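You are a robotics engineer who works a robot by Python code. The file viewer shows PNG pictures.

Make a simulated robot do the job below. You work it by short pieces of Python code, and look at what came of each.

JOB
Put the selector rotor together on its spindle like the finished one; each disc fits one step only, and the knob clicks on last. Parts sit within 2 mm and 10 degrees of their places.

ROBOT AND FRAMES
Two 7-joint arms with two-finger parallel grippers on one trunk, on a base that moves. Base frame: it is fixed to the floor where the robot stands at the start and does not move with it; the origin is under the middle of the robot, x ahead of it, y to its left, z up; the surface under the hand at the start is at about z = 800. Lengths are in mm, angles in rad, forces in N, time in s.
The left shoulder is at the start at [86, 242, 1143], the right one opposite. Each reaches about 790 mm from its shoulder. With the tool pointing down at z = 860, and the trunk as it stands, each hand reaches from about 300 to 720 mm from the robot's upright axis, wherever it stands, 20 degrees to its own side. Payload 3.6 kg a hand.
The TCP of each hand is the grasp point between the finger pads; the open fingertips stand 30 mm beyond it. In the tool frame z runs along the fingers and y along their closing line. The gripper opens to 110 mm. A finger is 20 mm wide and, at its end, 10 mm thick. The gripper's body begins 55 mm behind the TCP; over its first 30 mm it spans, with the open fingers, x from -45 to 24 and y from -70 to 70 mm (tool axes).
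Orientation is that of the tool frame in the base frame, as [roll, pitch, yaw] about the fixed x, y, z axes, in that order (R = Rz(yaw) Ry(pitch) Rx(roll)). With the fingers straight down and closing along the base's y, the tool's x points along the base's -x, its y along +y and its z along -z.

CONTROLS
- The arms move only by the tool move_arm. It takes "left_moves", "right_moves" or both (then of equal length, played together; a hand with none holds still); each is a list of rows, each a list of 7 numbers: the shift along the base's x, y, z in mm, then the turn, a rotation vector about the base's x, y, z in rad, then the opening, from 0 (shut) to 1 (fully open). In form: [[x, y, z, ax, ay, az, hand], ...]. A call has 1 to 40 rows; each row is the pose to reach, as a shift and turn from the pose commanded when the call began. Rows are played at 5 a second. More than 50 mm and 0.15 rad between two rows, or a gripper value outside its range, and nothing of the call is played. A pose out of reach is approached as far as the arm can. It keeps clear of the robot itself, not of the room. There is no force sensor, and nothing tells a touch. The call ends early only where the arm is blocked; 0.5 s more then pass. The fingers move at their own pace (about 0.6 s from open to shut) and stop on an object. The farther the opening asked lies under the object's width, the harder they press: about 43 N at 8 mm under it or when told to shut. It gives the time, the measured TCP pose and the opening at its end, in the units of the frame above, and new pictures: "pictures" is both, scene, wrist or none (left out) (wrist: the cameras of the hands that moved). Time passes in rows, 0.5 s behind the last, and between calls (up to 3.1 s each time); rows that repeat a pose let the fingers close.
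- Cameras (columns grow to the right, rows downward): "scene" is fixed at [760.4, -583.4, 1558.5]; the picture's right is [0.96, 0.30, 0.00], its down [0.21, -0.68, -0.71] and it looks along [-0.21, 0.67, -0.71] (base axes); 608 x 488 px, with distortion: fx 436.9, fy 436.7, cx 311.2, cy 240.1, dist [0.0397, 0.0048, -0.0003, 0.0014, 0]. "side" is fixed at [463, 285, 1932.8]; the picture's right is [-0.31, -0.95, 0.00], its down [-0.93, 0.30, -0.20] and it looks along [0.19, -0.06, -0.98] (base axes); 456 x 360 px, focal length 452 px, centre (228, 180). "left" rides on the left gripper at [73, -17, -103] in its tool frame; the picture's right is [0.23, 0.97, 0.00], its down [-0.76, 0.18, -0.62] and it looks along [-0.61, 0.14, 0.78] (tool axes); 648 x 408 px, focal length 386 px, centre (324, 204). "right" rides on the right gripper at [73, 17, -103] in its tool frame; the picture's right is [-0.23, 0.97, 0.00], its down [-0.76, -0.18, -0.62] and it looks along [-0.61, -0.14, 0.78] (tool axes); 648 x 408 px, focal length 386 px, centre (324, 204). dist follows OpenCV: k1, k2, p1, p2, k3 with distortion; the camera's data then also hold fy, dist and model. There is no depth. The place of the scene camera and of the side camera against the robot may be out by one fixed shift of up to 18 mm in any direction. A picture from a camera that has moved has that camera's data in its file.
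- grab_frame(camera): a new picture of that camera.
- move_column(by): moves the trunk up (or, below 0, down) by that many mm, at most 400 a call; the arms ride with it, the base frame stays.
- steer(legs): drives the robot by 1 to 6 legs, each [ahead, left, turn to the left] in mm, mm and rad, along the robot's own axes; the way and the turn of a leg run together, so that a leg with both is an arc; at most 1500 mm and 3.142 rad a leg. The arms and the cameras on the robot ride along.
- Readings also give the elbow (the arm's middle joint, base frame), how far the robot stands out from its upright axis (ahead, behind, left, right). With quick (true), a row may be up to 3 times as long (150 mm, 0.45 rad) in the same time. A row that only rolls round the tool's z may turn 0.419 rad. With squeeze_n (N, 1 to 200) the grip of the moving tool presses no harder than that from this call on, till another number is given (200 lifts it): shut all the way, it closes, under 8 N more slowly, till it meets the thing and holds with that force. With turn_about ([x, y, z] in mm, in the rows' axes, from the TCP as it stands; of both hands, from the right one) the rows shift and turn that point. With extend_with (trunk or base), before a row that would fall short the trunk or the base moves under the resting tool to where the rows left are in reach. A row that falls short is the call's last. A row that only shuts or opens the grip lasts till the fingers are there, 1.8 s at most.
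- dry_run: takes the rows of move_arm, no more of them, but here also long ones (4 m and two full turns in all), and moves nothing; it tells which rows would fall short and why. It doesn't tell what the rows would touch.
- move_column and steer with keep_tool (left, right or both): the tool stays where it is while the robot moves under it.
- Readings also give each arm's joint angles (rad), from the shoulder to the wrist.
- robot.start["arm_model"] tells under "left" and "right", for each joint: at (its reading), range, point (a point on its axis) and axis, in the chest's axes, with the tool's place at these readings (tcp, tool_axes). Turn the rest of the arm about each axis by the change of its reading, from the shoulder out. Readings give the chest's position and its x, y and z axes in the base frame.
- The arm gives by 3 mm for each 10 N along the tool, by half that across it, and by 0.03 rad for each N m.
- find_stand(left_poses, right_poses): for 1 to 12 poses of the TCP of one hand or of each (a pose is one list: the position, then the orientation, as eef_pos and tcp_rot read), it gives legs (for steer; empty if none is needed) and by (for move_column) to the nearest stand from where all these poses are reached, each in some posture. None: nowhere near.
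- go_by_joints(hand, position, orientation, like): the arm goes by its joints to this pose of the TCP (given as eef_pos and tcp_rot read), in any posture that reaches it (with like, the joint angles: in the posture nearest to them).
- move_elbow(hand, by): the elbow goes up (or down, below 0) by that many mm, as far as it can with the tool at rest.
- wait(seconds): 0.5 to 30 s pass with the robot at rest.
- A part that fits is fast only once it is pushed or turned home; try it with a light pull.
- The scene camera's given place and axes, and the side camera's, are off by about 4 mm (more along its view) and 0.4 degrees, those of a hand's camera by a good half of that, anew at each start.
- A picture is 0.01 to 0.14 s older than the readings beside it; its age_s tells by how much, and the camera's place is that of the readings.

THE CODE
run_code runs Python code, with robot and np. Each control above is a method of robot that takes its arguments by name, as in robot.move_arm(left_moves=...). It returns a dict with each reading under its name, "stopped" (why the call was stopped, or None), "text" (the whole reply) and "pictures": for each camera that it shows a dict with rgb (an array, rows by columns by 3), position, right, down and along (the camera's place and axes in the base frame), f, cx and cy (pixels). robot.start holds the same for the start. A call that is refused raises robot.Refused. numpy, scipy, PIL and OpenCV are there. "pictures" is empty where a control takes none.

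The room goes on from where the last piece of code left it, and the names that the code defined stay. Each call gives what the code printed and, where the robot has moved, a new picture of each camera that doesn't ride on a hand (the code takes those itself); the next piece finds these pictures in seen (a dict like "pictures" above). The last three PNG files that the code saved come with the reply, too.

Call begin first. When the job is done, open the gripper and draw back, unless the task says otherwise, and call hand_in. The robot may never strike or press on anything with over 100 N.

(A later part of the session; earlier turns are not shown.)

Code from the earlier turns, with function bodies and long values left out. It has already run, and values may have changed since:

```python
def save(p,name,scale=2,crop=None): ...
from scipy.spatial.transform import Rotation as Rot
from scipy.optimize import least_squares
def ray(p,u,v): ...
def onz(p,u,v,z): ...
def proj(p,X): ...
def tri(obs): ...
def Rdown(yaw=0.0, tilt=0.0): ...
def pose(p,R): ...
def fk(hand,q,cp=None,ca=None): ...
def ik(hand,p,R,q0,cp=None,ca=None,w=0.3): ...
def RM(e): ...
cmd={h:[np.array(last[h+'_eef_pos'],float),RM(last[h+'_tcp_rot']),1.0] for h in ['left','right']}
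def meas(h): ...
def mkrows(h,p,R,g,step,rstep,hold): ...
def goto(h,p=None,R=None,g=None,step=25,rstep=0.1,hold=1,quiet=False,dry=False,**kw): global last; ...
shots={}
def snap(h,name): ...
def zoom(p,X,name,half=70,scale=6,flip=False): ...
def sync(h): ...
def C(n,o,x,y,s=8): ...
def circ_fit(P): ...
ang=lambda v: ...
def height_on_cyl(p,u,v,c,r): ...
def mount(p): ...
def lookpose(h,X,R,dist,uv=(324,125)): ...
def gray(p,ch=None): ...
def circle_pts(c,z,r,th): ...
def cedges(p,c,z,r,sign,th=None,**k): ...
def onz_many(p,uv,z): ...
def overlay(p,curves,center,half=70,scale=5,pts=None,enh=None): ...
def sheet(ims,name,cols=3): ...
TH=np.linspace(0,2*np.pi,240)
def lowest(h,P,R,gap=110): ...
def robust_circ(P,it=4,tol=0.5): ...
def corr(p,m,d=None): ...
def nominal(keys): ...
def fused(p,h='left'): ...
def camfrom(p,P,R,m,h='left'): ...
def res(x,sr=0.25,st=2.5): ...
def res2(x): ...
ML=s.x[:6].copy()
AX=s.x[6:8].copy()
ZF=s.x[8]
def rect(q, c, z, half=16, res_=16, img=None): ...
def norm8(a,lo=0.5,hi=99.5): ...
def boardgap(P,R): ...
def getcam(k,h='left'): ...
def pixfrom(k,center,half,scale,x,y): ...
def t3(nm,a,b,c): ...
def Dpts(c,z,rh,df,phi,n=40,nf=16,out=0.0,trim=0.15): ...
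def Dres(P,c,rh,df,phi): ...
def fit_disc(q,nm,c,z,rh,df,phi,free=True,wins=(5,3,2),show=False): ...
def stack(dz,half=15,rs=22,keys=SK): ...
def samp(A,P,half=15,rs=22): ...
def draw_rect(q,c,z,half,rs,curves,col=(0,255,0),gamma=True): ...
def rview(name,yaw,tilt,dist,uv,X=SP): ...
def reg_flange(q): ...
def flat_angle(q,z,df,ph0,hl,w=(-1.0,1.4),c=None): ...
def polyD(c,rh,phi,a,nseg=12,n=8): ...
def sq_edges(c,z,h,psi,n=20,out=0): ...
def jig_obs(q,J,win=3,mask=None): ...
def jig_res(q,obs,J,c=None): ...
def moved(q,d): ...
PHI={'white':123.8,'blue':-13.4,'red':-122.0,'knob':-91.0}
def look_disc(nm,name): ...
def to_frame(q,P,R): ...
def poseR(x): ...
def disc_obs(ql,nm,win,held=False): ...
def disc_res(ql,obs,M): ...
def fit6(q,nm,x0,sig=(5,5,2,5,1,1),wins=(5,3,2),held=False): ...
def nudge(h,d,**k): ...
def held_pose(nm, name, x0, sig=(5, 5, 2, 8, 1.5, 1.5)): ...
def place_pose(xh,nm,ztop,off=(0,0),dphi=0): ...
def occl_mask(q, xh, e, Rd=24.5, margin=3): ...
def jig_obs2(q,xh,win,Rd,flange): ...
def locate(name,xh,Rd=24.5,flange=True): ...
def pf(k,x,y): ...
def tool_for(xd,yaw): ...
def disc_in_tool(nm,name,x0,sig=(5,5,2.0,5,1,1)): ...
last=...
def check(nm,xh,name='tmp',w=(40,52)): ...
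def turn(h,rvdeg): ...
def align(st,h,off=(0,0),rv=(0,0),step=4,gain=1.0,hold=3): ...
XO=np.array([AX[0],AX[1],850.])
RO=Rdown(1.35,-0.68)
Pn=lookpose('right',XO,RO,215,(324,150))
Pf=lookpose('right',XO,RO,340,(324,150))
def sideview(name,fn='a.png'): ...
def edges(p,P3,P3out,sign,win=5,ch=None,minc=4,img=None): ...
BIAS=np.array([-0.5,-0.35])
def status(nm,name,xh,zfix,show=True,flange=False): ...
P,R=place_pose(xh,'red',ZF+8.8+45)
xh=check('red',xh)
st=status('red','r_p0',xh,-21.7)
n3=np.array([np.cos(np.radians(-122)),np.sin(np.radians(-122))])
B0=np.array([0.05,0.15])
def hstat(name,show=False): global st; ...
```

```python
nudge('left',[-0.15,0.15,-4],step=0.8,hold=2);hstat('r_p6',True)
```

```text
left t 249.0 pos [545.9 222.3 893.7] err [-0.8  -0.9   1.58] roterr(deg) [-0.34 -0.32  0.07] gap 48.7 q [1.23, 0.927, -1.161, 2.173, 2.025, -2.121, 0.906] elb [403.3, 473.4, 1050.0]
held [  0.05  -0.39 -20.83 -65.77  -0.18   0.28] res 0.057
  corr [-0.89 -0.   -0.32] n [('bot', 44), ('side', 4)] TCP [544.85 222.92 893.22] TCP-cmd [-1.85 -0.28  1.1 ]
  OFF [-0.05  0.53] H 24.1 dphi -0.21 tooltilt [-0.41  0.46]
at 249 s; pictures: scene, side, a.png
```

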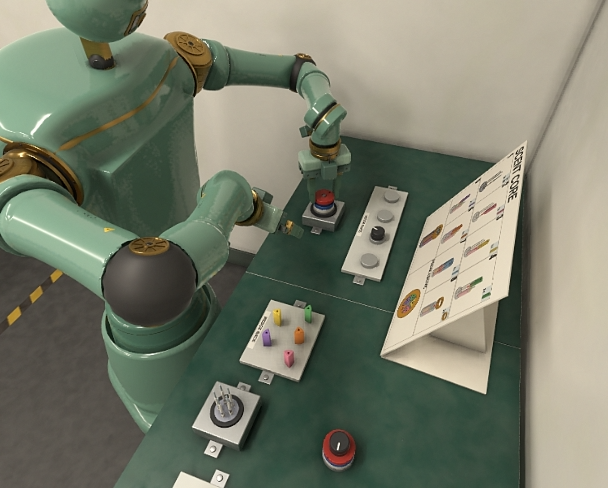

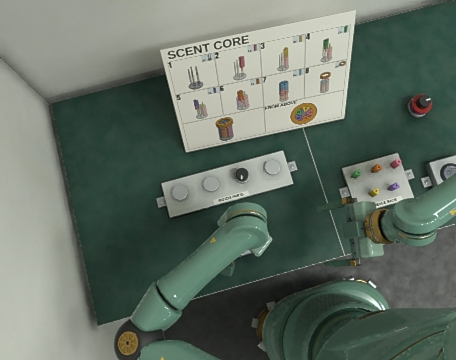

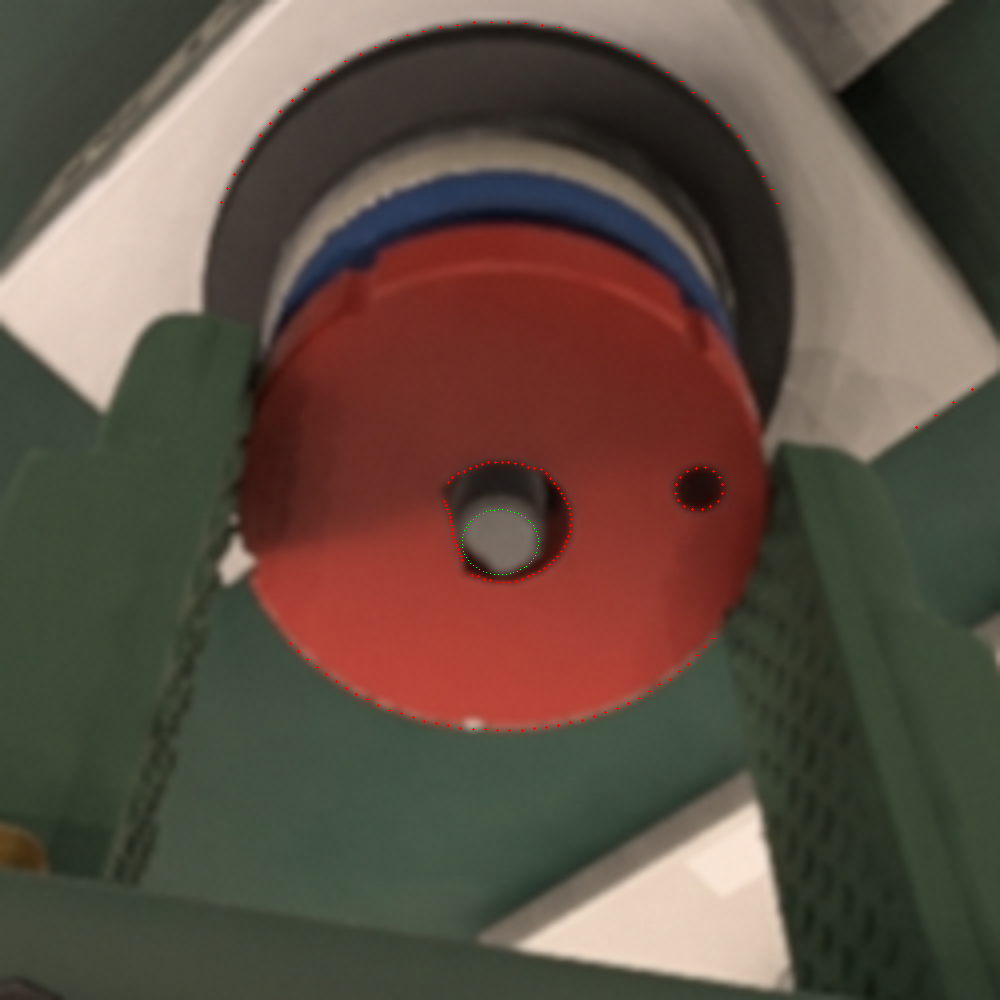

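```python
nudge('left',[0,0,-3.5],step=1,hold=2);hstat('r_p7')
if st['h']<21.8:
    nudge('left',[0,0,-4],step=1,hold=2);hstat('r_p8')
    nudge('left',[0,0,-3],step=1,hold=2);hstat('r_p9',True)
```

```text
left t 250.3 pos [547.1 222.8 889.5] err [ 0.4  -0.4   0.88] roterr(deg) [-0.18 -0.15  0.01] gap 48.7 q [1.222, 0.922, -1.162, 2.166, 2.014, -2.117, 0.899] elb [405.8, 475.2, 1042.7]
held [  0.03  -0.4  -20.86 -66.03  -0.08   0.08] res 0.079
  corr [-0.99 -0.38 -0.54] n [('bot', 44), ('side', 4)] TCP [545.31 222.52 889.3 ] TCP-cmd [-1.39 -0.68  0.68]
  OFF [0.31 0.2 ] H 20.17 dphi -0.44 tooltilt [-0.24  0.32]
left t 251.6 pos [544.8 221.3 886.6] err [-1.9  -1.9   1.98] roterr(deg) [-0.18 -0.15  0.01] gap 48.7 q [1.213, 0.92, -1.164, 2.162, 2.002, -2.112, 0.895] elb [402.2, 473.6, 1041.3]
held [ -0.17  -0.44 -20.66 -66.35  -0.03  -0.06] res 0.104
  corr [0.04 0.74 0.13] n [('bot', 44), ('side', 4)] TCP [545.45 222.31 886.45] TCP-cmd [-1.24 -0.89  1.83]
  OFF [0.43 0.07] H 17.32 dphi -0.73 tooltilt [-0.31  0.29]
left t 252.7 pos [544.9 221.3 886.4] err [-1.8  -1.9   4.78] roterr(deg) [-0.18 -0.15  0.01] gap 48.7 q [1.213, 0.92, -1.162, 2.159, 2.002, -2.11, 0.89] elb [404.8, 472.0, 1043.8]
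held [ -0.12  -0.42 -20.74 -66.4   -0.03  -0.11] res 0.103
  corr [-0.02  0.68  0.12] n [('bot', 44), ('side', 4)] TCP [545.51 222.29 886.28] TCP-cmd [-1.19 -0.91  4.67]
  OFF [0.49 0.03] H 17.16 dphi -0.79 tooltilt [-0.28  0.31]
at 253 s; pictures: scene, side, a.png
```

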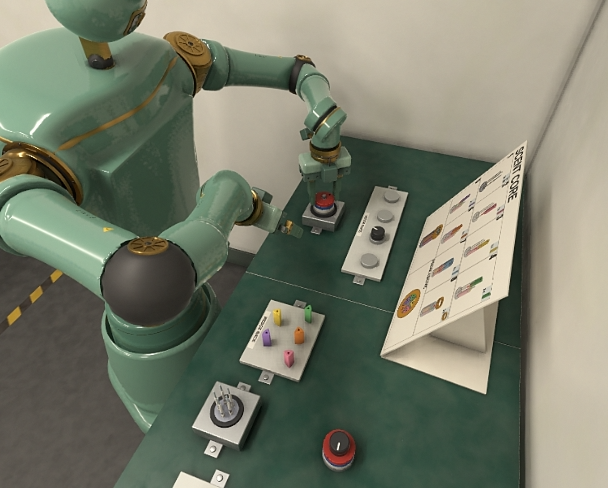

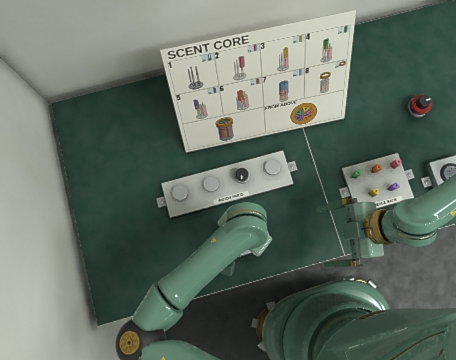

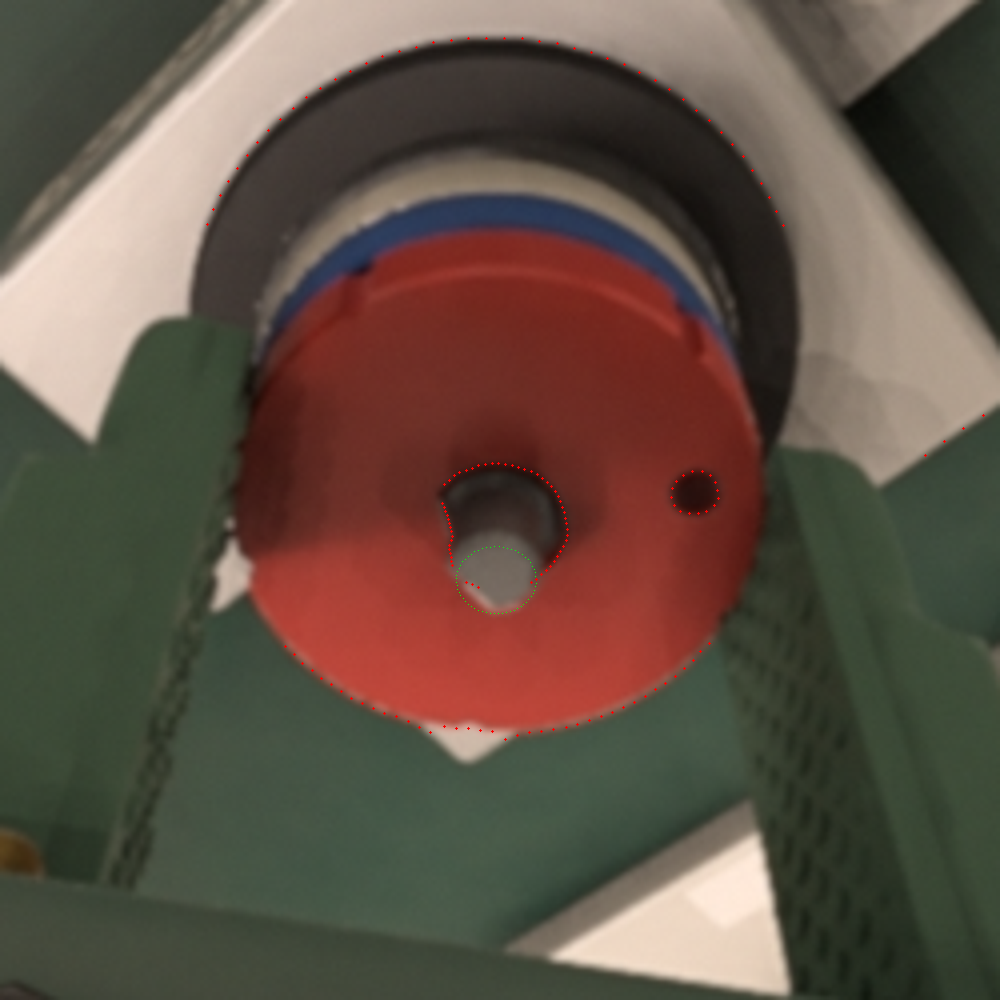

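```python
nudge('left',[-0.2,0,4.0],step=2,hold=1)
goto('left',g=0.58,hold=4)
nudge('left',[0,0,15],step=5,hold=0)
nudge('left',[0,0,30],step=12,hold=2)
snap('left','r_done')
yawk=np.radians(-56-(PHI['knob']+360-158.1));print(np.degrees(yawk))
Rg=Rdown(yawk);c=np.array([692,175.7]);print(boardgap(np.array([c[0],c[1],851]),Rg))
goto('left',[670,230,940],Rdown(-2.0),g=0.45,hold=0);sync('left')
goto('left',[c[0],c[1],930],Rg,hold=0);sync('left')
goto('left',[c[0],c[1],880],Rg,step=15,hold=3);sync('left')
snap('left','k_h1');overlay(getcam('k_h1'),[],[c[0],c[1],832],70,7).save('a.png')
goto('right',Pn+[-6,-16,7],RO,step=15,hold=3);sync('right')
sideview('side_r','b.png')
goto('right',Pf,RO,hold=0);sync('right')
```

```text
left t 253.6 pos [544.6 221.1 886.9] err [-1.9  -2.1   1.28] roterr(deg) [-0.18 -0.15  0.01] gap 48.7 q [1.218, 0.92, -1.166, 2.166, 2.004, -2.112, 0.897] elb [405.1, 474.1, 1045.4]
left t 255.0 pos [546.1 221.4 886.6] err [-0.4  -1.8   0.98] roterr(deg) [-0.18 -0.15  0.01] gap 63.4 q [1.218, 0.92, -1.166, 2.166, 2.005, -2.112, 0.897] elb [403.8, 476.1, 1045.1]
left t 255.9 pos [546.2 220.8 898.9] err [-0.3  -2.4  -1.72] roterr(deg) [-0.18 -0.15  0.01] gap 63.4 q [1.264, 0.923, -1.173, 2.171, 2.056, -2.131, 0.92] elb [406.3, 473.0, 1051.5]
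left t 257.0 pos [544.4 222.9 929.9] err [-2.1  -0.3  -0.72] roterr(deg) [-0.18 -0.15  0.01] gap 63.4 q [1.365, 0.939, -1.187, 2.192, 2.175, -2.171, 0.969] elb [410.2, 476.7, 1072.8]
-166.9
64.3
left t 259.7 pos [670.9 228.4 939.9] err [ 0.9 -1.6 -0.1] roterr(deg) [-0.04  0.05 -0.21] gap 49.4 q [1.304, 0.648, -0.944, 1.641, 2.182, -2.471, -0.222] elb [461.1, 407.4, 1043.8]
left t 262.1 pos [691.  173.5 928.5] err [-1.  -2.2 -1.5] roterr(deg) [-0.    0.41 -0.15] gap 49.4 q [1.314, 0.461, -0.951, 1.496, 2.094, -2.482, -1.114] elb [487.8, 358.5, 1035.0]
left t 263.5 pos [689.  174.2 879.5] err [-3.  -1.5 -0.5] roterr(deg) [-0.22  0.3   0.02] gap 49.4 q [1.169, 0.426, -0.873, 1.482, 1.904, -2.424, -1.218] elb [470.4, 349.3, 994.5]
right t 265.8 pos [513.8 131.5 896.3] err [-0.3  -0.72 -2.5 ] roterr(deg) [-0.11  0.05  0.17] gap 110.1 q [1.829, 0.113, -1.96, 1.953, -2.361, 0.74, -2.512] elb [530.9, -250.2, 1154.9]
right t 267.3 pos [482.1  36.1 933.3] err [ 1.37 -2.14 -2.98] roterr(deg) [ 0.04 -0.08  0.15] gap 110.1 q [1.944, 0.421, -1.983, 2.325, -2.419, 0.785, -2.48] elb [512.2, -344.1, 1186.0]
at 267 s; pictures: scene, side, a.png, b.png
```

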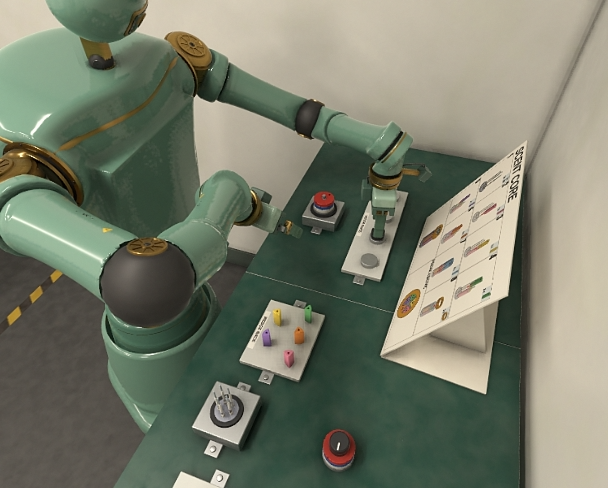

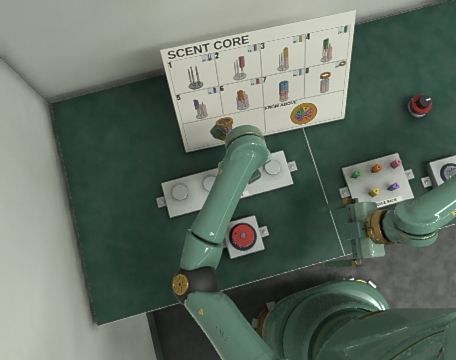

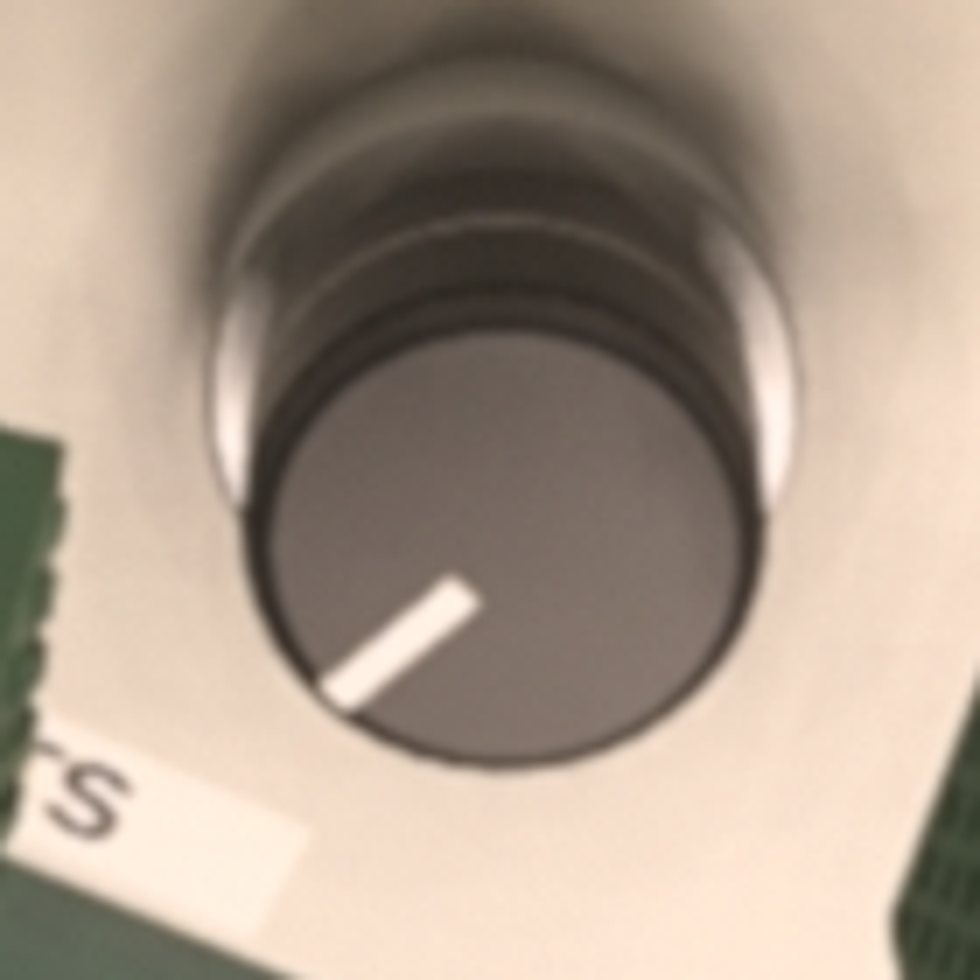

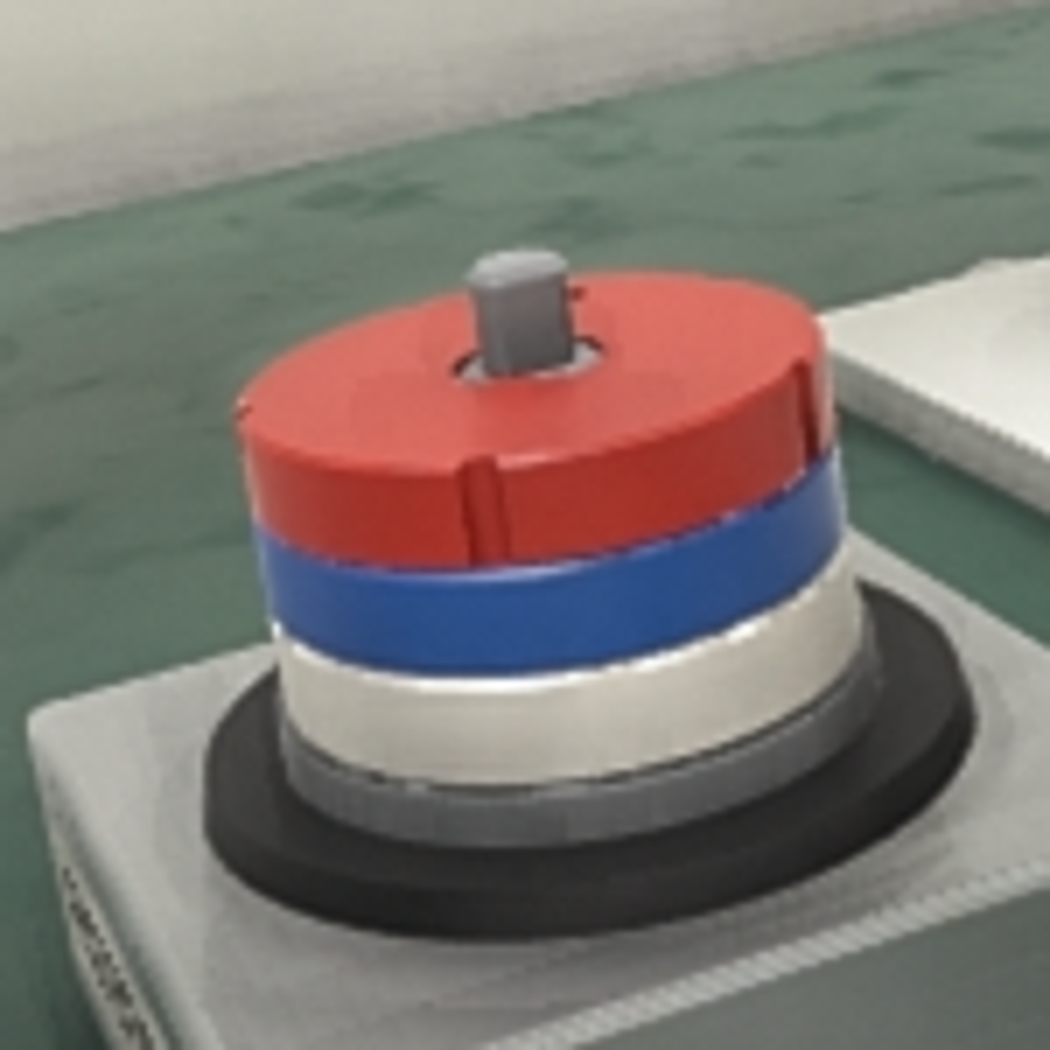

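```python
from scipy import ndimage as ndi
def pointer(q,c,z):
    rs=10;half=17;A=rect(q,c,z,half,rs).mean(2);n=A.shape[0];g=(np.arange(n)+0.5)/rs-half
    X=c[0]-g[:,None]+0*g;Y=c[1]-g[None,:]+0*g[:,None];r=np.hypot(X-c[0],Y-c[1])
    inside=r<12.3;bg=np.median(A[inside]);pk=np.percentile(A[inside],99)
    m=(A>(bg+pk)/2)&inside;lab,k=ndi.label(m);m=lab==(1+np.argmax(ndi.sum(m,lab,range(1,k+1))))
    P=np.c_[X[m],Y[m]];mu=P.mean(0);d=np.linalg.svd(P-mu,full_matrices=False)[2][0];d*=np.sign(d@(mu-c[:2]))
    for it in range(3):
        t=(P-mu)@d;sel=(t>t.min()+1.0)&(t<t.max()-1.0);s_=(P-mu)@np.array([-d[1],d[0]]);a,b=np.polyfit(t[sel],s_[sel],1)
        mu=mu+b*np.array([-d[1],d[0]]);an=np.arctan2(d[1],d[0])+np.arctan(a);d=np.array([np.cos(an),np.sin(an)])
    t=(P-mu)@d;s_=(P-mu)@np.array([-d[1],d[0]]);tin=t[np.abs(s_)<0.4].min()
    return mu+d*tin,np.degrees(an),mu
def knob_sil(q,c,z,span=1.6,R=None,wins=(5,3,2)):
    r_=15.0;c=np.array(c[:2],float)
    for w in wins:
        az=np.arctan2(*(c-q['position'][:2])[::-1])
        e=cedges(q,c,z-1.5,r_,0,th=az+np.linspace(-span,span,50),win=w,ch='mag',minc=3);P=onz_many(q,e,z-1.5)[:,:2]
        s=least_squares(lambda y:np.r_[np.linalg.norm(P-y[:2],axis=1)-y[2],(y[2]-(R or 15))*(30 if R else 0.01)],np.r_[c,r_],loss='soft_l1',f_scale=0.1);c=s.x[:2];r_=s.x[2]
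    return c,r_,e
ZK=839.5
for k in ['knob0','knob1','knob2','k_h1']:
    q=getcam(k);c,r_,e=knob_sil(q,[692,175.7],ZK);pi_,an,mu=pointer(q,c,ZK);d=np.array([np.cos(np.radians(an)),np.sin(np.radians(an))])
    print(k,c,round(r_,2),'ptr',pi_,round(an,1),'via centre',round(ang(mu-c),1),'along',round((pi_-c)@d,2),'across',round((pi_-c)@[-d[1],d[0]],2))
print('model');
for k in ['m0','m1','m2']:
    q=getcam(k,'right');z=854.4;c0=onz(q,*proj(q,[725.3,-320,z])[0],z)
    c,r_,e=knob_sil(q,c0,z,wins=(8,5,3,2));pi_,an,mu=pointer(q,c,z);print(k,c,round(r_,2),round(an,1),round(ang(mu-c),1))
```

```text
knob0 [692.03 176.26] 14.99 ptr [689.64 177.3 ] 158.0 via centre 157.5 along 2.61 across -0.07
knob1 [691.32 175.96] 14.94 ptr [688.83 176.84] 158.0 via centre 158.9 along 2.65 across 0.12
knob2 [692.3  175.18] 14.98 ptr [689.66 176.21] 157.9 via centre 158.2 along 2.83 across 0.04
k_h1 [691.93 175.04] 14.98 ptr [689.22 176.09] 157.8 via centre 158.2 along 2.9 across 0.06
model
m0 [ 726.4  -320.77] 15.04 -88.1 -88.5
m1 [ 724.73 -319.99] 15.18 -88.6 -87.2
m2 [ 725.07 -317.14] 15.26 -88.7 -89.2
at 267 s; pictures: none, as the robot has not moved
```

```python
def knob_in_tool(name):
    snap('left',name);q=getcam(name);c,r_,e=knob_sil(q,[691.9,175.5],ZK,span=1.2,R=14.98);pi_,an,mu=pointer(q,c,ZK)
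    loc=q['RR'].T@(np.r_[c,ZK]-q['P']);print('knob',c,round(an,1),'tcp',q['P'],'in tool',loc);return q,loc,e
q,loc,e=knob_in_tool('k_h1')
nudge('left',q['RR']@((loc-[0,-0.25,13.3])*[.75,.75,1]),step=6,hold=3)
q,loc,e=knob_in_tool('k_h2')
overlay(q,[],[691.9,175.5,833],110,4,e).save('a.png')
```

```text
knob [692.2  175.47] 157.8 tcp [689.31 173.91 879.56] in tool [ 3.4  -0.91 40.04]
left t 269.0 pos [692.9 176.  854.5] err [-1.33 -0.69  1.26] roterr(deg) [-0.11  0.33  0.02] gap 49.4 q [1.117, 0.4, -0.841, 1.435, 1.791, -2.363, -1.314] elb [462.4, 342.1, 976.6]
knob [692.19 175.71] 157.8 tcp [693.27 175.66 854.33] in tool [-0.96 -0.29 14.84]
at 269 s; pictures: scene, side, a.png
```

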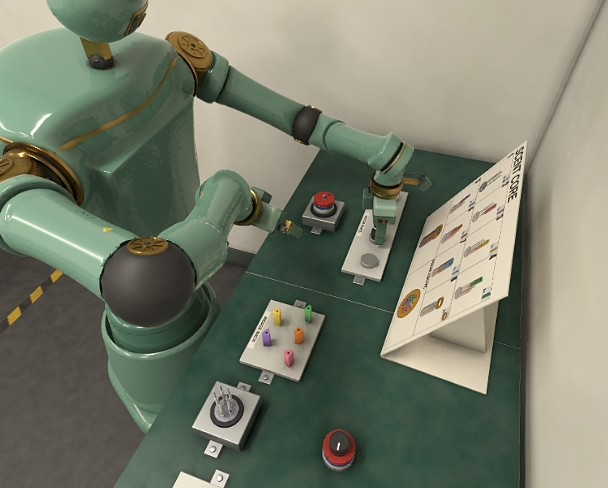

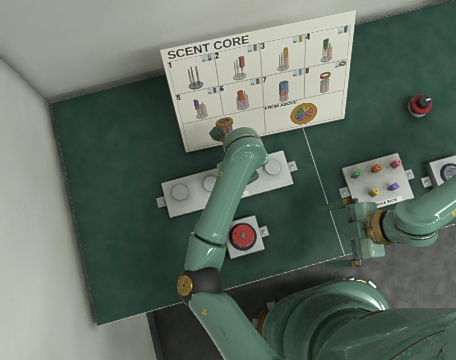

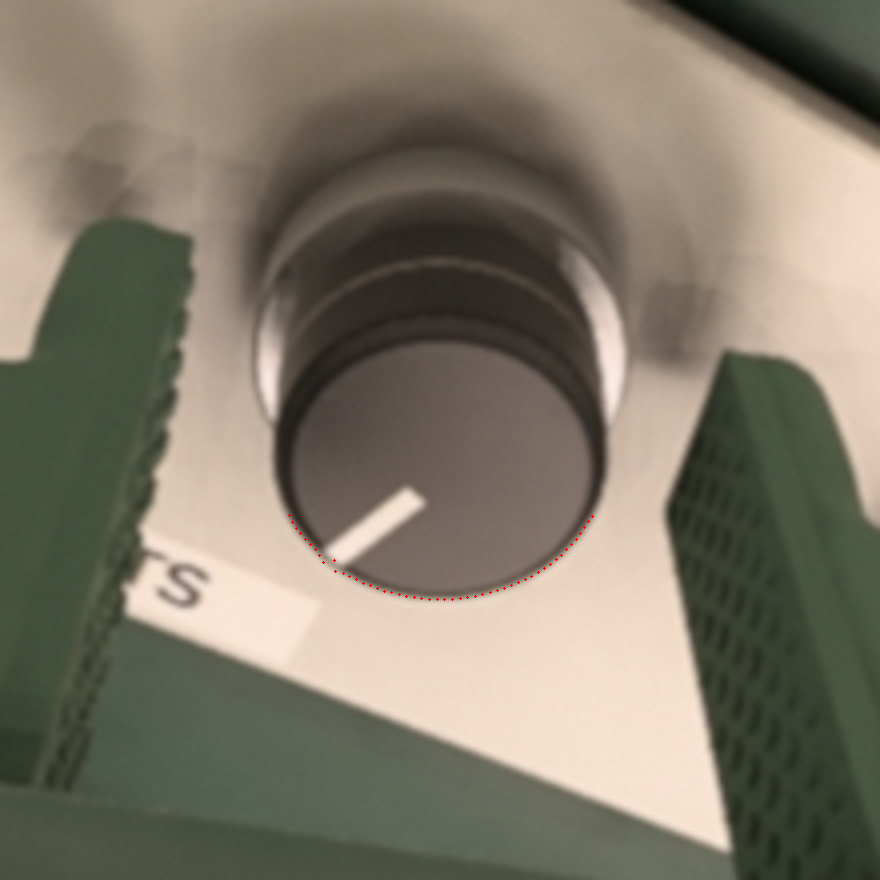

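```python
nudge('left',q['RR']@((loc-[0,-0.25,14.5])*[.6,.6,1]),g=0.31,hold=3)
q,loc,e=knob_in_tool('k_h3')
goto('left',g=0.0,hold=6)
q,loc2,e=knob_in_tool('k_g')
zk=-(loc[2]+loc2[2])/2;print(zk)
def knob_held(name,zk,c0=(0,0)):
    assert 26<last['left_finger_gap']<33
    q=camfrom(shots[name],np.zeros(3),Rdown(),ML);c,r_,e=knob_sil(q,c0,zk,span=0.9,R=14.98,wins=(4,3,2));pi_,an,mu=pointer(q,c,zk)
    d=np.array([np.cos(np.radians(an)),np.sin(np.radians(an))]);cp=pi_-2.75*d
    print('knob held: sil',c,'ptr',cp,round(an,1));return q,np.r_[cp,zk,an,0,0],e
knob_held('k_g',zk)
nudge('left',[0,0,8],step=3,hold=1);snap('left','k_l');knob_held('k_l',zk)
nudge('left',[-12,0,16],step=5,hold=1);snap('left','k_l');q,xk,e=knob_held('k_l',zk)
overlay(q,[],xk[:3],110,4,e).save('a.png')
```

```text
left t 270.2 pos [692.1 176.1 854.2] err [-1.56 -0.49  1.29] roterr(deg) [-0.11  0.33  0.02] gap 34.3 q [1.117, 0.401, -0.843, 1.438, 1.792, -2.365, -1.309] elb [462.4, 342.1, 976.6]
knob [691.59 176.03] 157.9 tcp [692.02 175.52 854.38] in tool [-0.2  -0.59 14.88]
left t 272.0 pos [692.3 175.8 854.4] err [-1.36 -0.79  1.49] roterr(deg) [-0.03 -0.01  0.02] gap 30.7 q [1.115, 0.401, -0.843, 1.442, 1.787, -2.361, -1.309] elb [462.4, 342.1, 976.6]
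knob [691.11 175.17] 157.8 tcp [692.17 175.29 855.32] in tool [-1.05 -0.12 15.82]
-15.353990013296539
knob held: sil [ 0.71 -0.2 ] ptr [ 0.92 -0.25] -35.2
left t 272.9 pos [692.4 176.1 862.4] err [-1.26 -0.49  1.49] roterr(deg) [-0.03 -0.01  0.14] gap 30.7 q [1.131, 0.412, -0.855, 1.457, 1.82, -2.379, -1.281] elb [466.9, 346.0, 986.8]
knob held: sil [ 0.73 -0.21] ptr [ 0.94 -0.24] -35.4
left t 274.3 pos [679.7 176.8 876.4] err [-1.96  0.21 -0.51] roterr(deg) [-0.06  0.1   0.02] gap 30.7 q [1.157, 0.456, -0.888, 1.534, 1.913, -2.412, -1.197] elb [469.9, 359.5, 995.7]
knob held: sil [-0.23  0.22] ptr [ 0.93 -0.25] -35.3
at 274 s; pictures: scene, side, a.png
```

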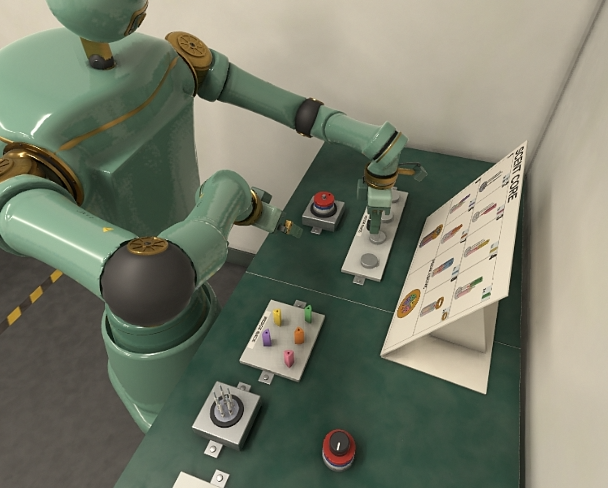

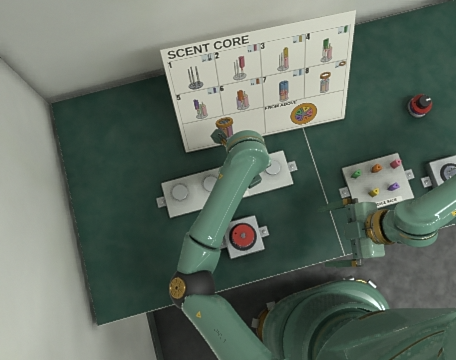

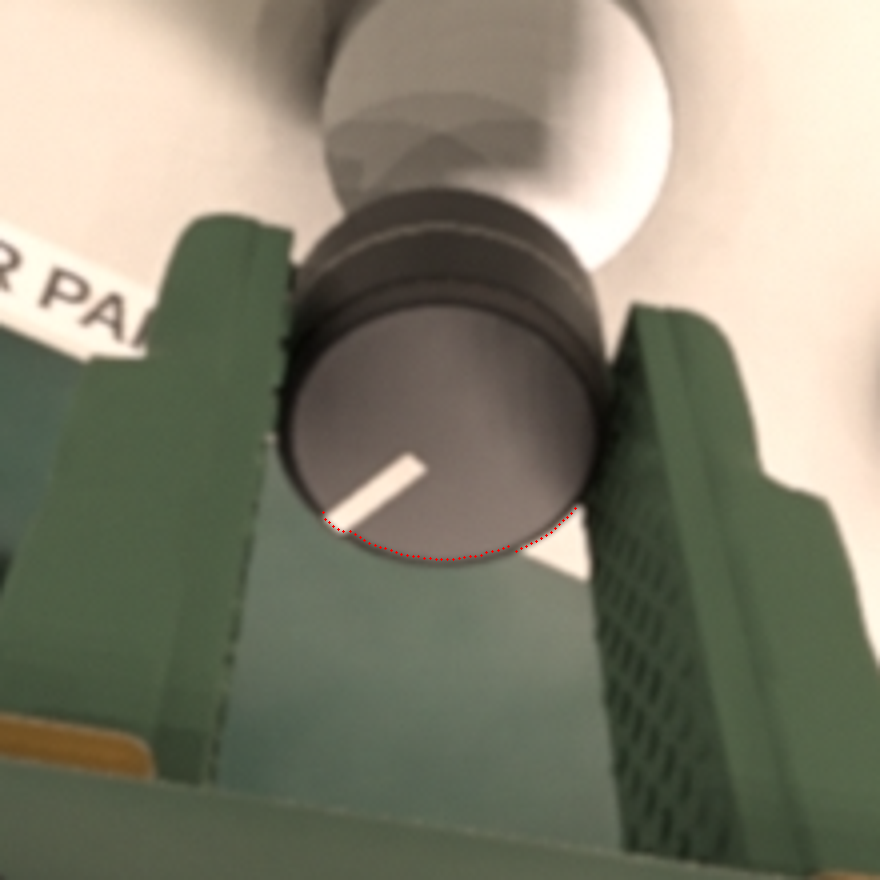

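```python
zk=-15.1
def kcheck(name='tmp'):
    snap('left',name);return knob_held(name,zk,c0=(0.7,-0.25))[1]
xk=kcheck();XK=xk.copy()
P,R=place_pose(xk,'knob',884.4+18);print(P,np.degrees(Rot.from_matrix(R@Rdown().T).as_rotvec()))
goto('left',[632,195,876],Rdown(-2.0),step=7,rstep=0.06,hold=1);kcheck()
goto('left',[626,215,876],R,step=7,rstep=0.06,hold=1);kcheck()
goto('left',[620,220,919],R,step=8,hold=1);kcheck()
goto('left',[P[0]+1.2,P[1]+1.0,918],R,step=7,hold=3)
def kstatus(name,show=False):
    global st
    xk=kcheck(name)
    xm=xk.copy();q,d,jo=locate(name,xm,Rd=16,flange=False)
    U=q['RR']@Rdown().T;C_=q['P']+U@(XK[:3]-np.r_[BIAS,0]);Rw=U@poseR(xk);ph=np.degrees(np.arctan2(Rw[1,0],Rw[0,0]))
    h=C_[2]-884.4;dphi=(ph-PHI['knob']+180)%360-180
    print('  corr',d[:3],'n',[(o[0],len(o[2])) for o in jo],'TCP',q['P'],'TCP-cmd',q['P']-cmd['left'][0]);print('  OFF',C_[:2]-AX,'Hk',round(h,2),'dphi',round(dphi,2),'tooltilt',np.degrees(U[:2,2]),'slip',xk[:2]-XK[:2])
    if show: overlay(q,[circle_pts(AX,ZF+27,24.4,TH)],C_-[0,0,20],125,4,np.vstack([o[2] for o in jo])).save('a.png')
    st=dict(q=q,off=C_[:2]-AX,h=h,dphi=dphi)
kstatus('k_p0',True)
```

```text
knob held: sil [-0.42  0.16] ptr [ 0.77 -0.26] -35.4
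[545.43 222.21 917.5 ] [  0.     0.   -55.56]
left t 278.0 pos [630.4 194.2 875.6] err [-1.6 -0.8 -0.4] roterr(deg) [-0.19 -0.01  0.25] gap 30.7 q [1.187, 0.656, -1.049, 1.785, 1.967, -2.246, -0.225] elb [447.7, 410.4, 1017.9]
knob held: sil [-0.26  0.12] ptr [ 0.72 -0.36] -34.9
left t 281.8 pos [624.8 214.7 875.6] err [-1.2 -0.3 -0.4] roterr(deg) [-0.07 -0.   -0.05] gap 30.7 q [1.276, 0.754, -1.175, 1.817, 1.967, -2.103, 0.721] elb [443.4, 436.9, 1040.4]
knob held: sil [ 0.39 -0.32] ptr [ 0.84 -0.28] -36.1
left t 283.5 pos [618.6 219.2 919.8] err [-1.4 -0.8  0.8] roterr(deg) [-0.05  0.08 -0.11] gap 30.7 q [1.377, 0.794, -1.182, 1.878, 2.117, -2.182, 0.805] elb [440.4, 443.8, 1062.5]
knob held: sil [ 0.38 -0.32] ptr [ 0.84 -0.27] -36.1
left t 286.4 pos [542.4 222.1 918.9] err [-4.23 -1.11  0.9 ] roterr(deg) [-0.05  0.08 -0.11] gap 30.7 q [1.337, 0.932, -1.199, 2.182, 2.131, -2.15, 0.963] elb [410.0, 476.2, 1067.0]
knob held: sil [ 0.22 -0.32] ptr [ 0.76 -0.31] -35.6
  corr [ 0.79  0.3  -0.41] n [('top', 9), ('bot', 44), ('side', 9), ('side', 6)] TCP [543.82 222.05 918.95] TCP-cmd [-2.81 -1.16  0.95]
  OFF [-1.06 -0.38] Hk 19.45 dphi -0.29 tooltilt [0.1  0.03] slip [-0.   -0.05]
at 286 s; pictures: scene, side, a.png
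```

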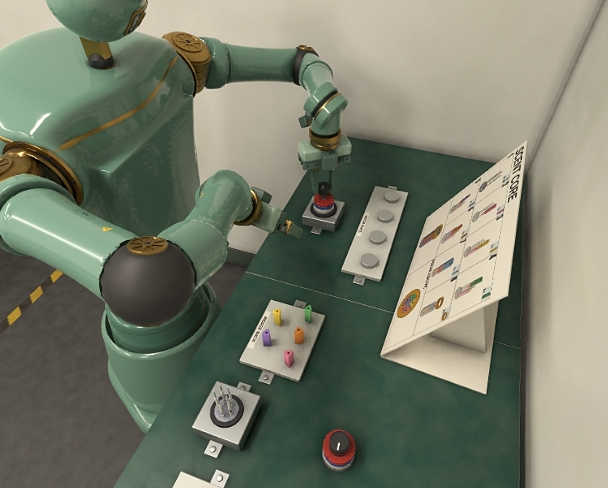

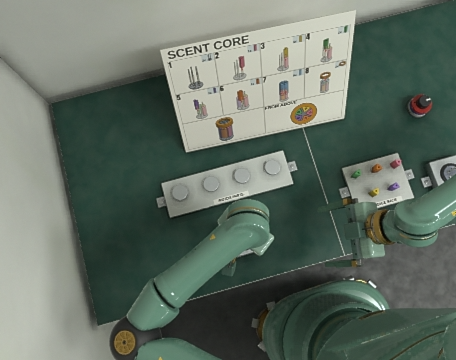

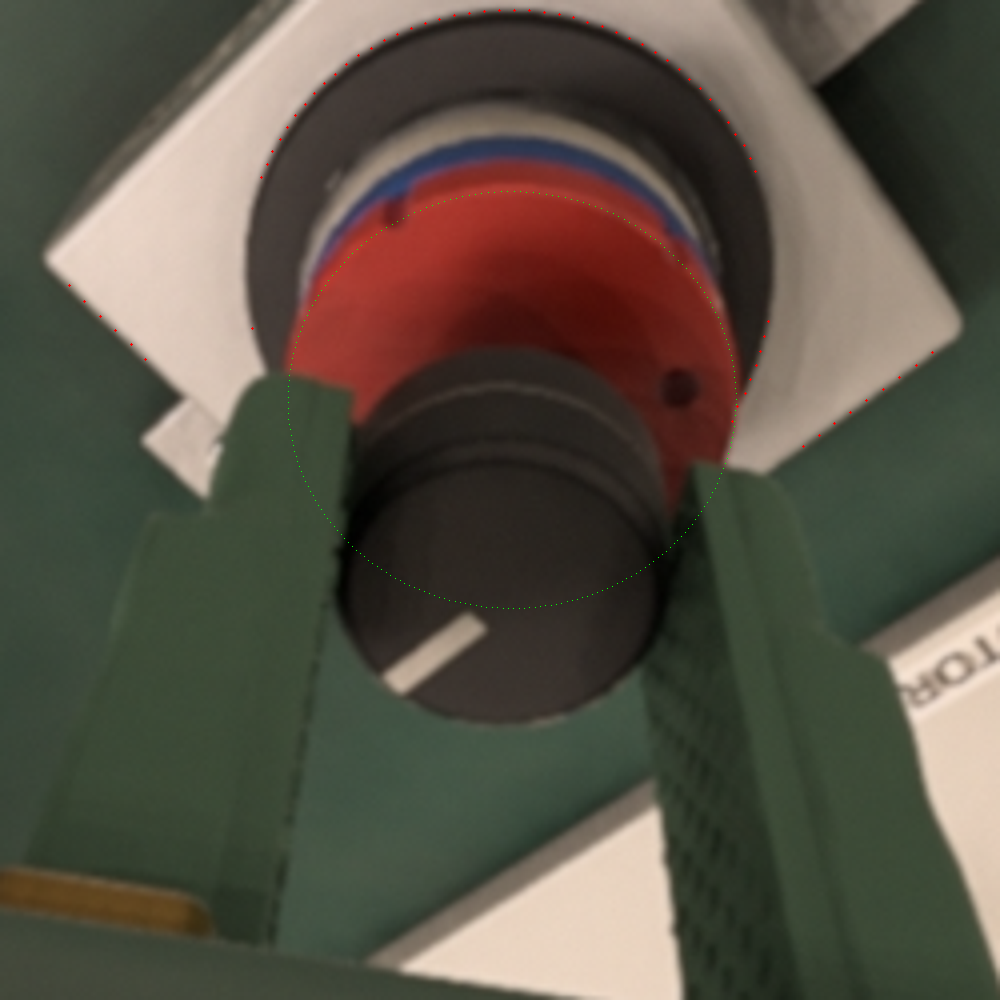

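```python
B0=np.array([0.2,0.3])
st['dphi']=0;align(st,13,off=B0,gain=0.6,step=2);kstatus('k_p1')
for i in range(3):
    if np.linalg.norm(st['off']-B0)<0.3: break
    st['dphi']=0;align(st,st['h']-0.5,off=B0,gain=0.55,step=2);kstatus('k_p2')
p=snap('right','side_k0');overlay(getcam('side_k0','right'),[],XO+[0,0,15],50,10).rotate(180).save('b.png')
```

```text
left t 287.9 pos [544.6 222.7 912. ] err [-2.79 -0.92  0.45] roterr(deg) [-0.05  0.08 -0.11] gap 30.7 q [1.314, 0.932, -1.197, 2.176, 2.105, -2.138, 0.946] elb [407.7, 474.8, 1062.5]
knob held: sil [ 0.2  -0.33] ptr [ 0.8  -0.33] -35.7
  corr [-0.36  0.48 -0.14] n [('top', 6), ('bot', 44), ('side', 7), ('side', 5)] TCP [544.57 223.11 912.26] TCP-cmd [-2.82 -0.51  0.7 ]
  OFF [-0.32  0.67] Hk 12.76 dphi -0.38 tooltilt [0.1  0.04] slip [ 0.04 -0.07]
left t 288.8 pos [545.1 222.8 911.5] err [-2.58 -0.62  0.45] roterr(deg) [-0.05  0.08 -0.11] gap 30.7 q [1.314, 0.932, -1.196, 2.175, 2.101, -2.138, 0.944] elb [407.7, 474.8, 1062.5]
knob held: sil [ 0.21 -0.34] ptr [ 0.77 -0.3 ] -35.7
  corr [0.32 0.27 0.12] n [('top', 6), ('bot', 44), ('side', 7), ('side', 5)] TCP [545.06 223.2  911.65] TCP-cmd [-2.62 -0.21  0.6 ]
  OFF [0.18 0.77] Hk 12.15 dphi -0.39 tooltilt [0.08 0.04] slip [ 0.   -0.04]
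left t 289.7 pos [546.5 222.5 909.9] err [-1.19 -0.66 -0.65] roterr(deg) [-0.05  0.08 -0.11] gap 30.7 q [1.312, 0.927, -1.197, 2.171, 2.1, -2.138, 0.944] elb [410.2, 474.8, 1063.0]
knob held: sil [ 0.21 -0.34] ptr [ 0.79 -0.3 ] -35.7
  corr [-0.55  0.16  0.62] n [('top', 7), ('bot', 44), ('side', 8), ('side', 5)] TCP [545.93 222.27 911.02] TCP-cmd [-1.76 -0.89  0.47]
  OFF [ 1.04 -0.17] Hk 11.52 dphi -0.41 tooltilt [0.12 0.06] slip [ 0.02 -0.04]
left t 290.6 pos [545.8 222.3 910. ] err [-1.43 -1.12 -0.05] roterr(deg) [-0.05  0.08 -0.11] gap 30.7 q [1.311, 0.93, -1.197, 2.173, 2.098, -2.136, 0.942] elb [406.4, 477.5, 1062.9]
knob held: sil [ 0.21 -0.32] ptr [ 0.76 -0.29] -35.7
  corr [-0.2   0.45  0.06] n [('top', 6), ('bot', 44), ('side', 7), ('side', 5)] TCP [545.24 223.09 910.52] TCP-cmd [-1.99 -0.32  0.47]
  OFF [0.33 0.65] Hk 11.02 dphi -0.42 tooltilt [0.2  0.07] slip [-0.   -0.03]
at 291 s; pictures: scene, side, b.png
```

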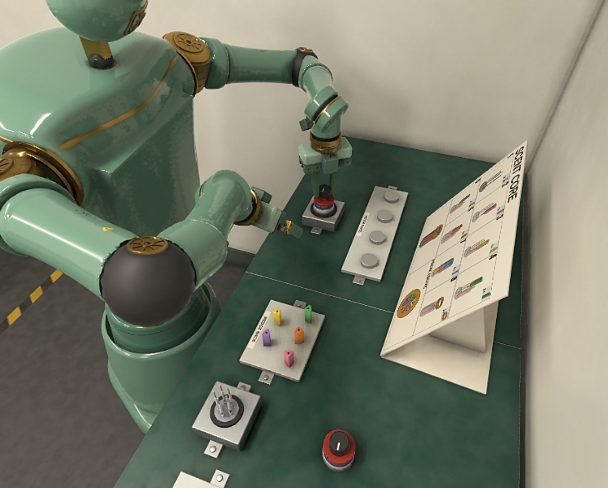

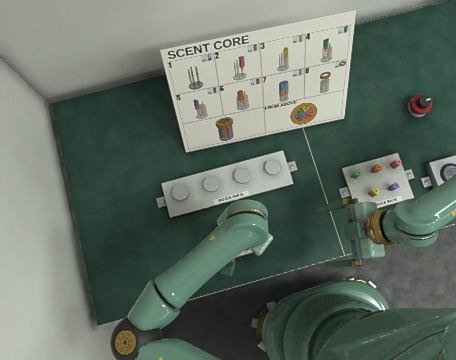

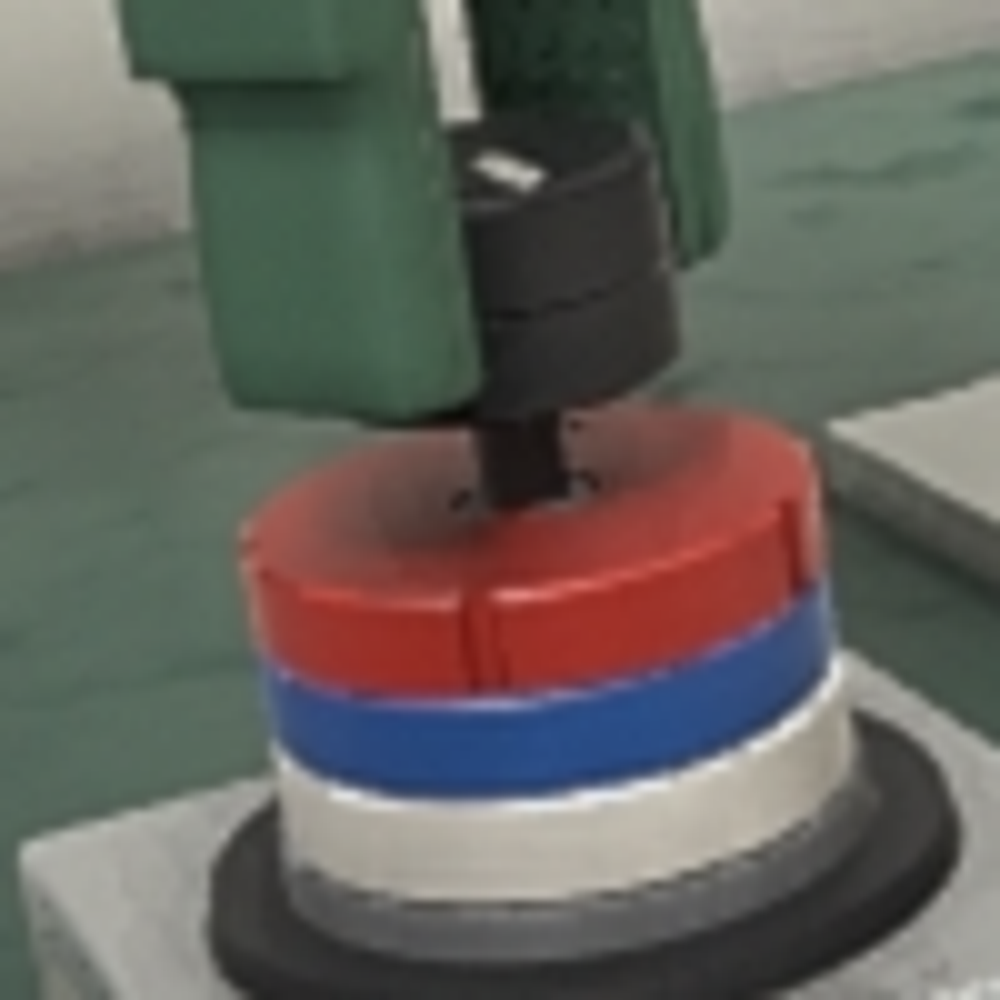

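```python
nudge('left',[0,0,-5],step=0.8,hold=2);kstatus('k_p3')
if st['h']<7.0:
    nudge('left',[0,0,-3],step=0.8,hold=2);kstatus('k_p4')
p=snap('right','side_k1');overlay(getcam('side_k1','right'),[],XO+[0,0,15],50,10).rotate(180).save('b.png')
```

```text
left t 292.5 pos [545.7 221.8 906.2] err [-1.53 -1.62  1.15] roterr(deg) [-0.05  0.08 -0.11] gap 30.7 q [1.3, 0.925, -1.199, 2.169, 2.08, -2.129, 0.939] elb [411.7, 474.5, 1058.6]
knob held: sil [ 0.19 -0.34] ptr [ 0.76 -0.29] -35.7
  corr [-0.65 -0.18  0.56] n [('top', 6), ('bot', 44), ('side', 7), ('side', 5)] TCP [545.49 221.8  906.31] TCP-cmd [-1.74 -1.62  1.26]
  OFF [ 0.61 -0.66] Hk 6.81 dphi -0.34 tooltilt [0.1  0.13] slip [-0.01 -0.03]
left t 293.8 pos [545.9 222.6 901.9] err [-1.33 -0.82 -0.15] roterr(deg) [-0.08  0.12 -0.11] gap 30.7 q [1.286, 0.925, -1.197, 2.166, 2.065, -2.121, 0.927] elb [407.5, 473.8, 1057.7]
knob held: sil [ 0.16 -0.31] ptr [ 0.78 -0.33] -35.6
  corr [-0.62 -0.12  0.04] n [('top', 5), ('bot', 44), ('side', 7), ('side', 4)] TCP [545.49 222.44 901.95] TCP-cmd [-1.74 -0.97 -0.1 ]
  OFF [ 0.59 -0.01] Hk 2.45 dphi -0.29 tooltilt [0.14 0.11] slip [ 0.02 -0.07]
at 294 s; pictures: scene, side, b.png
```

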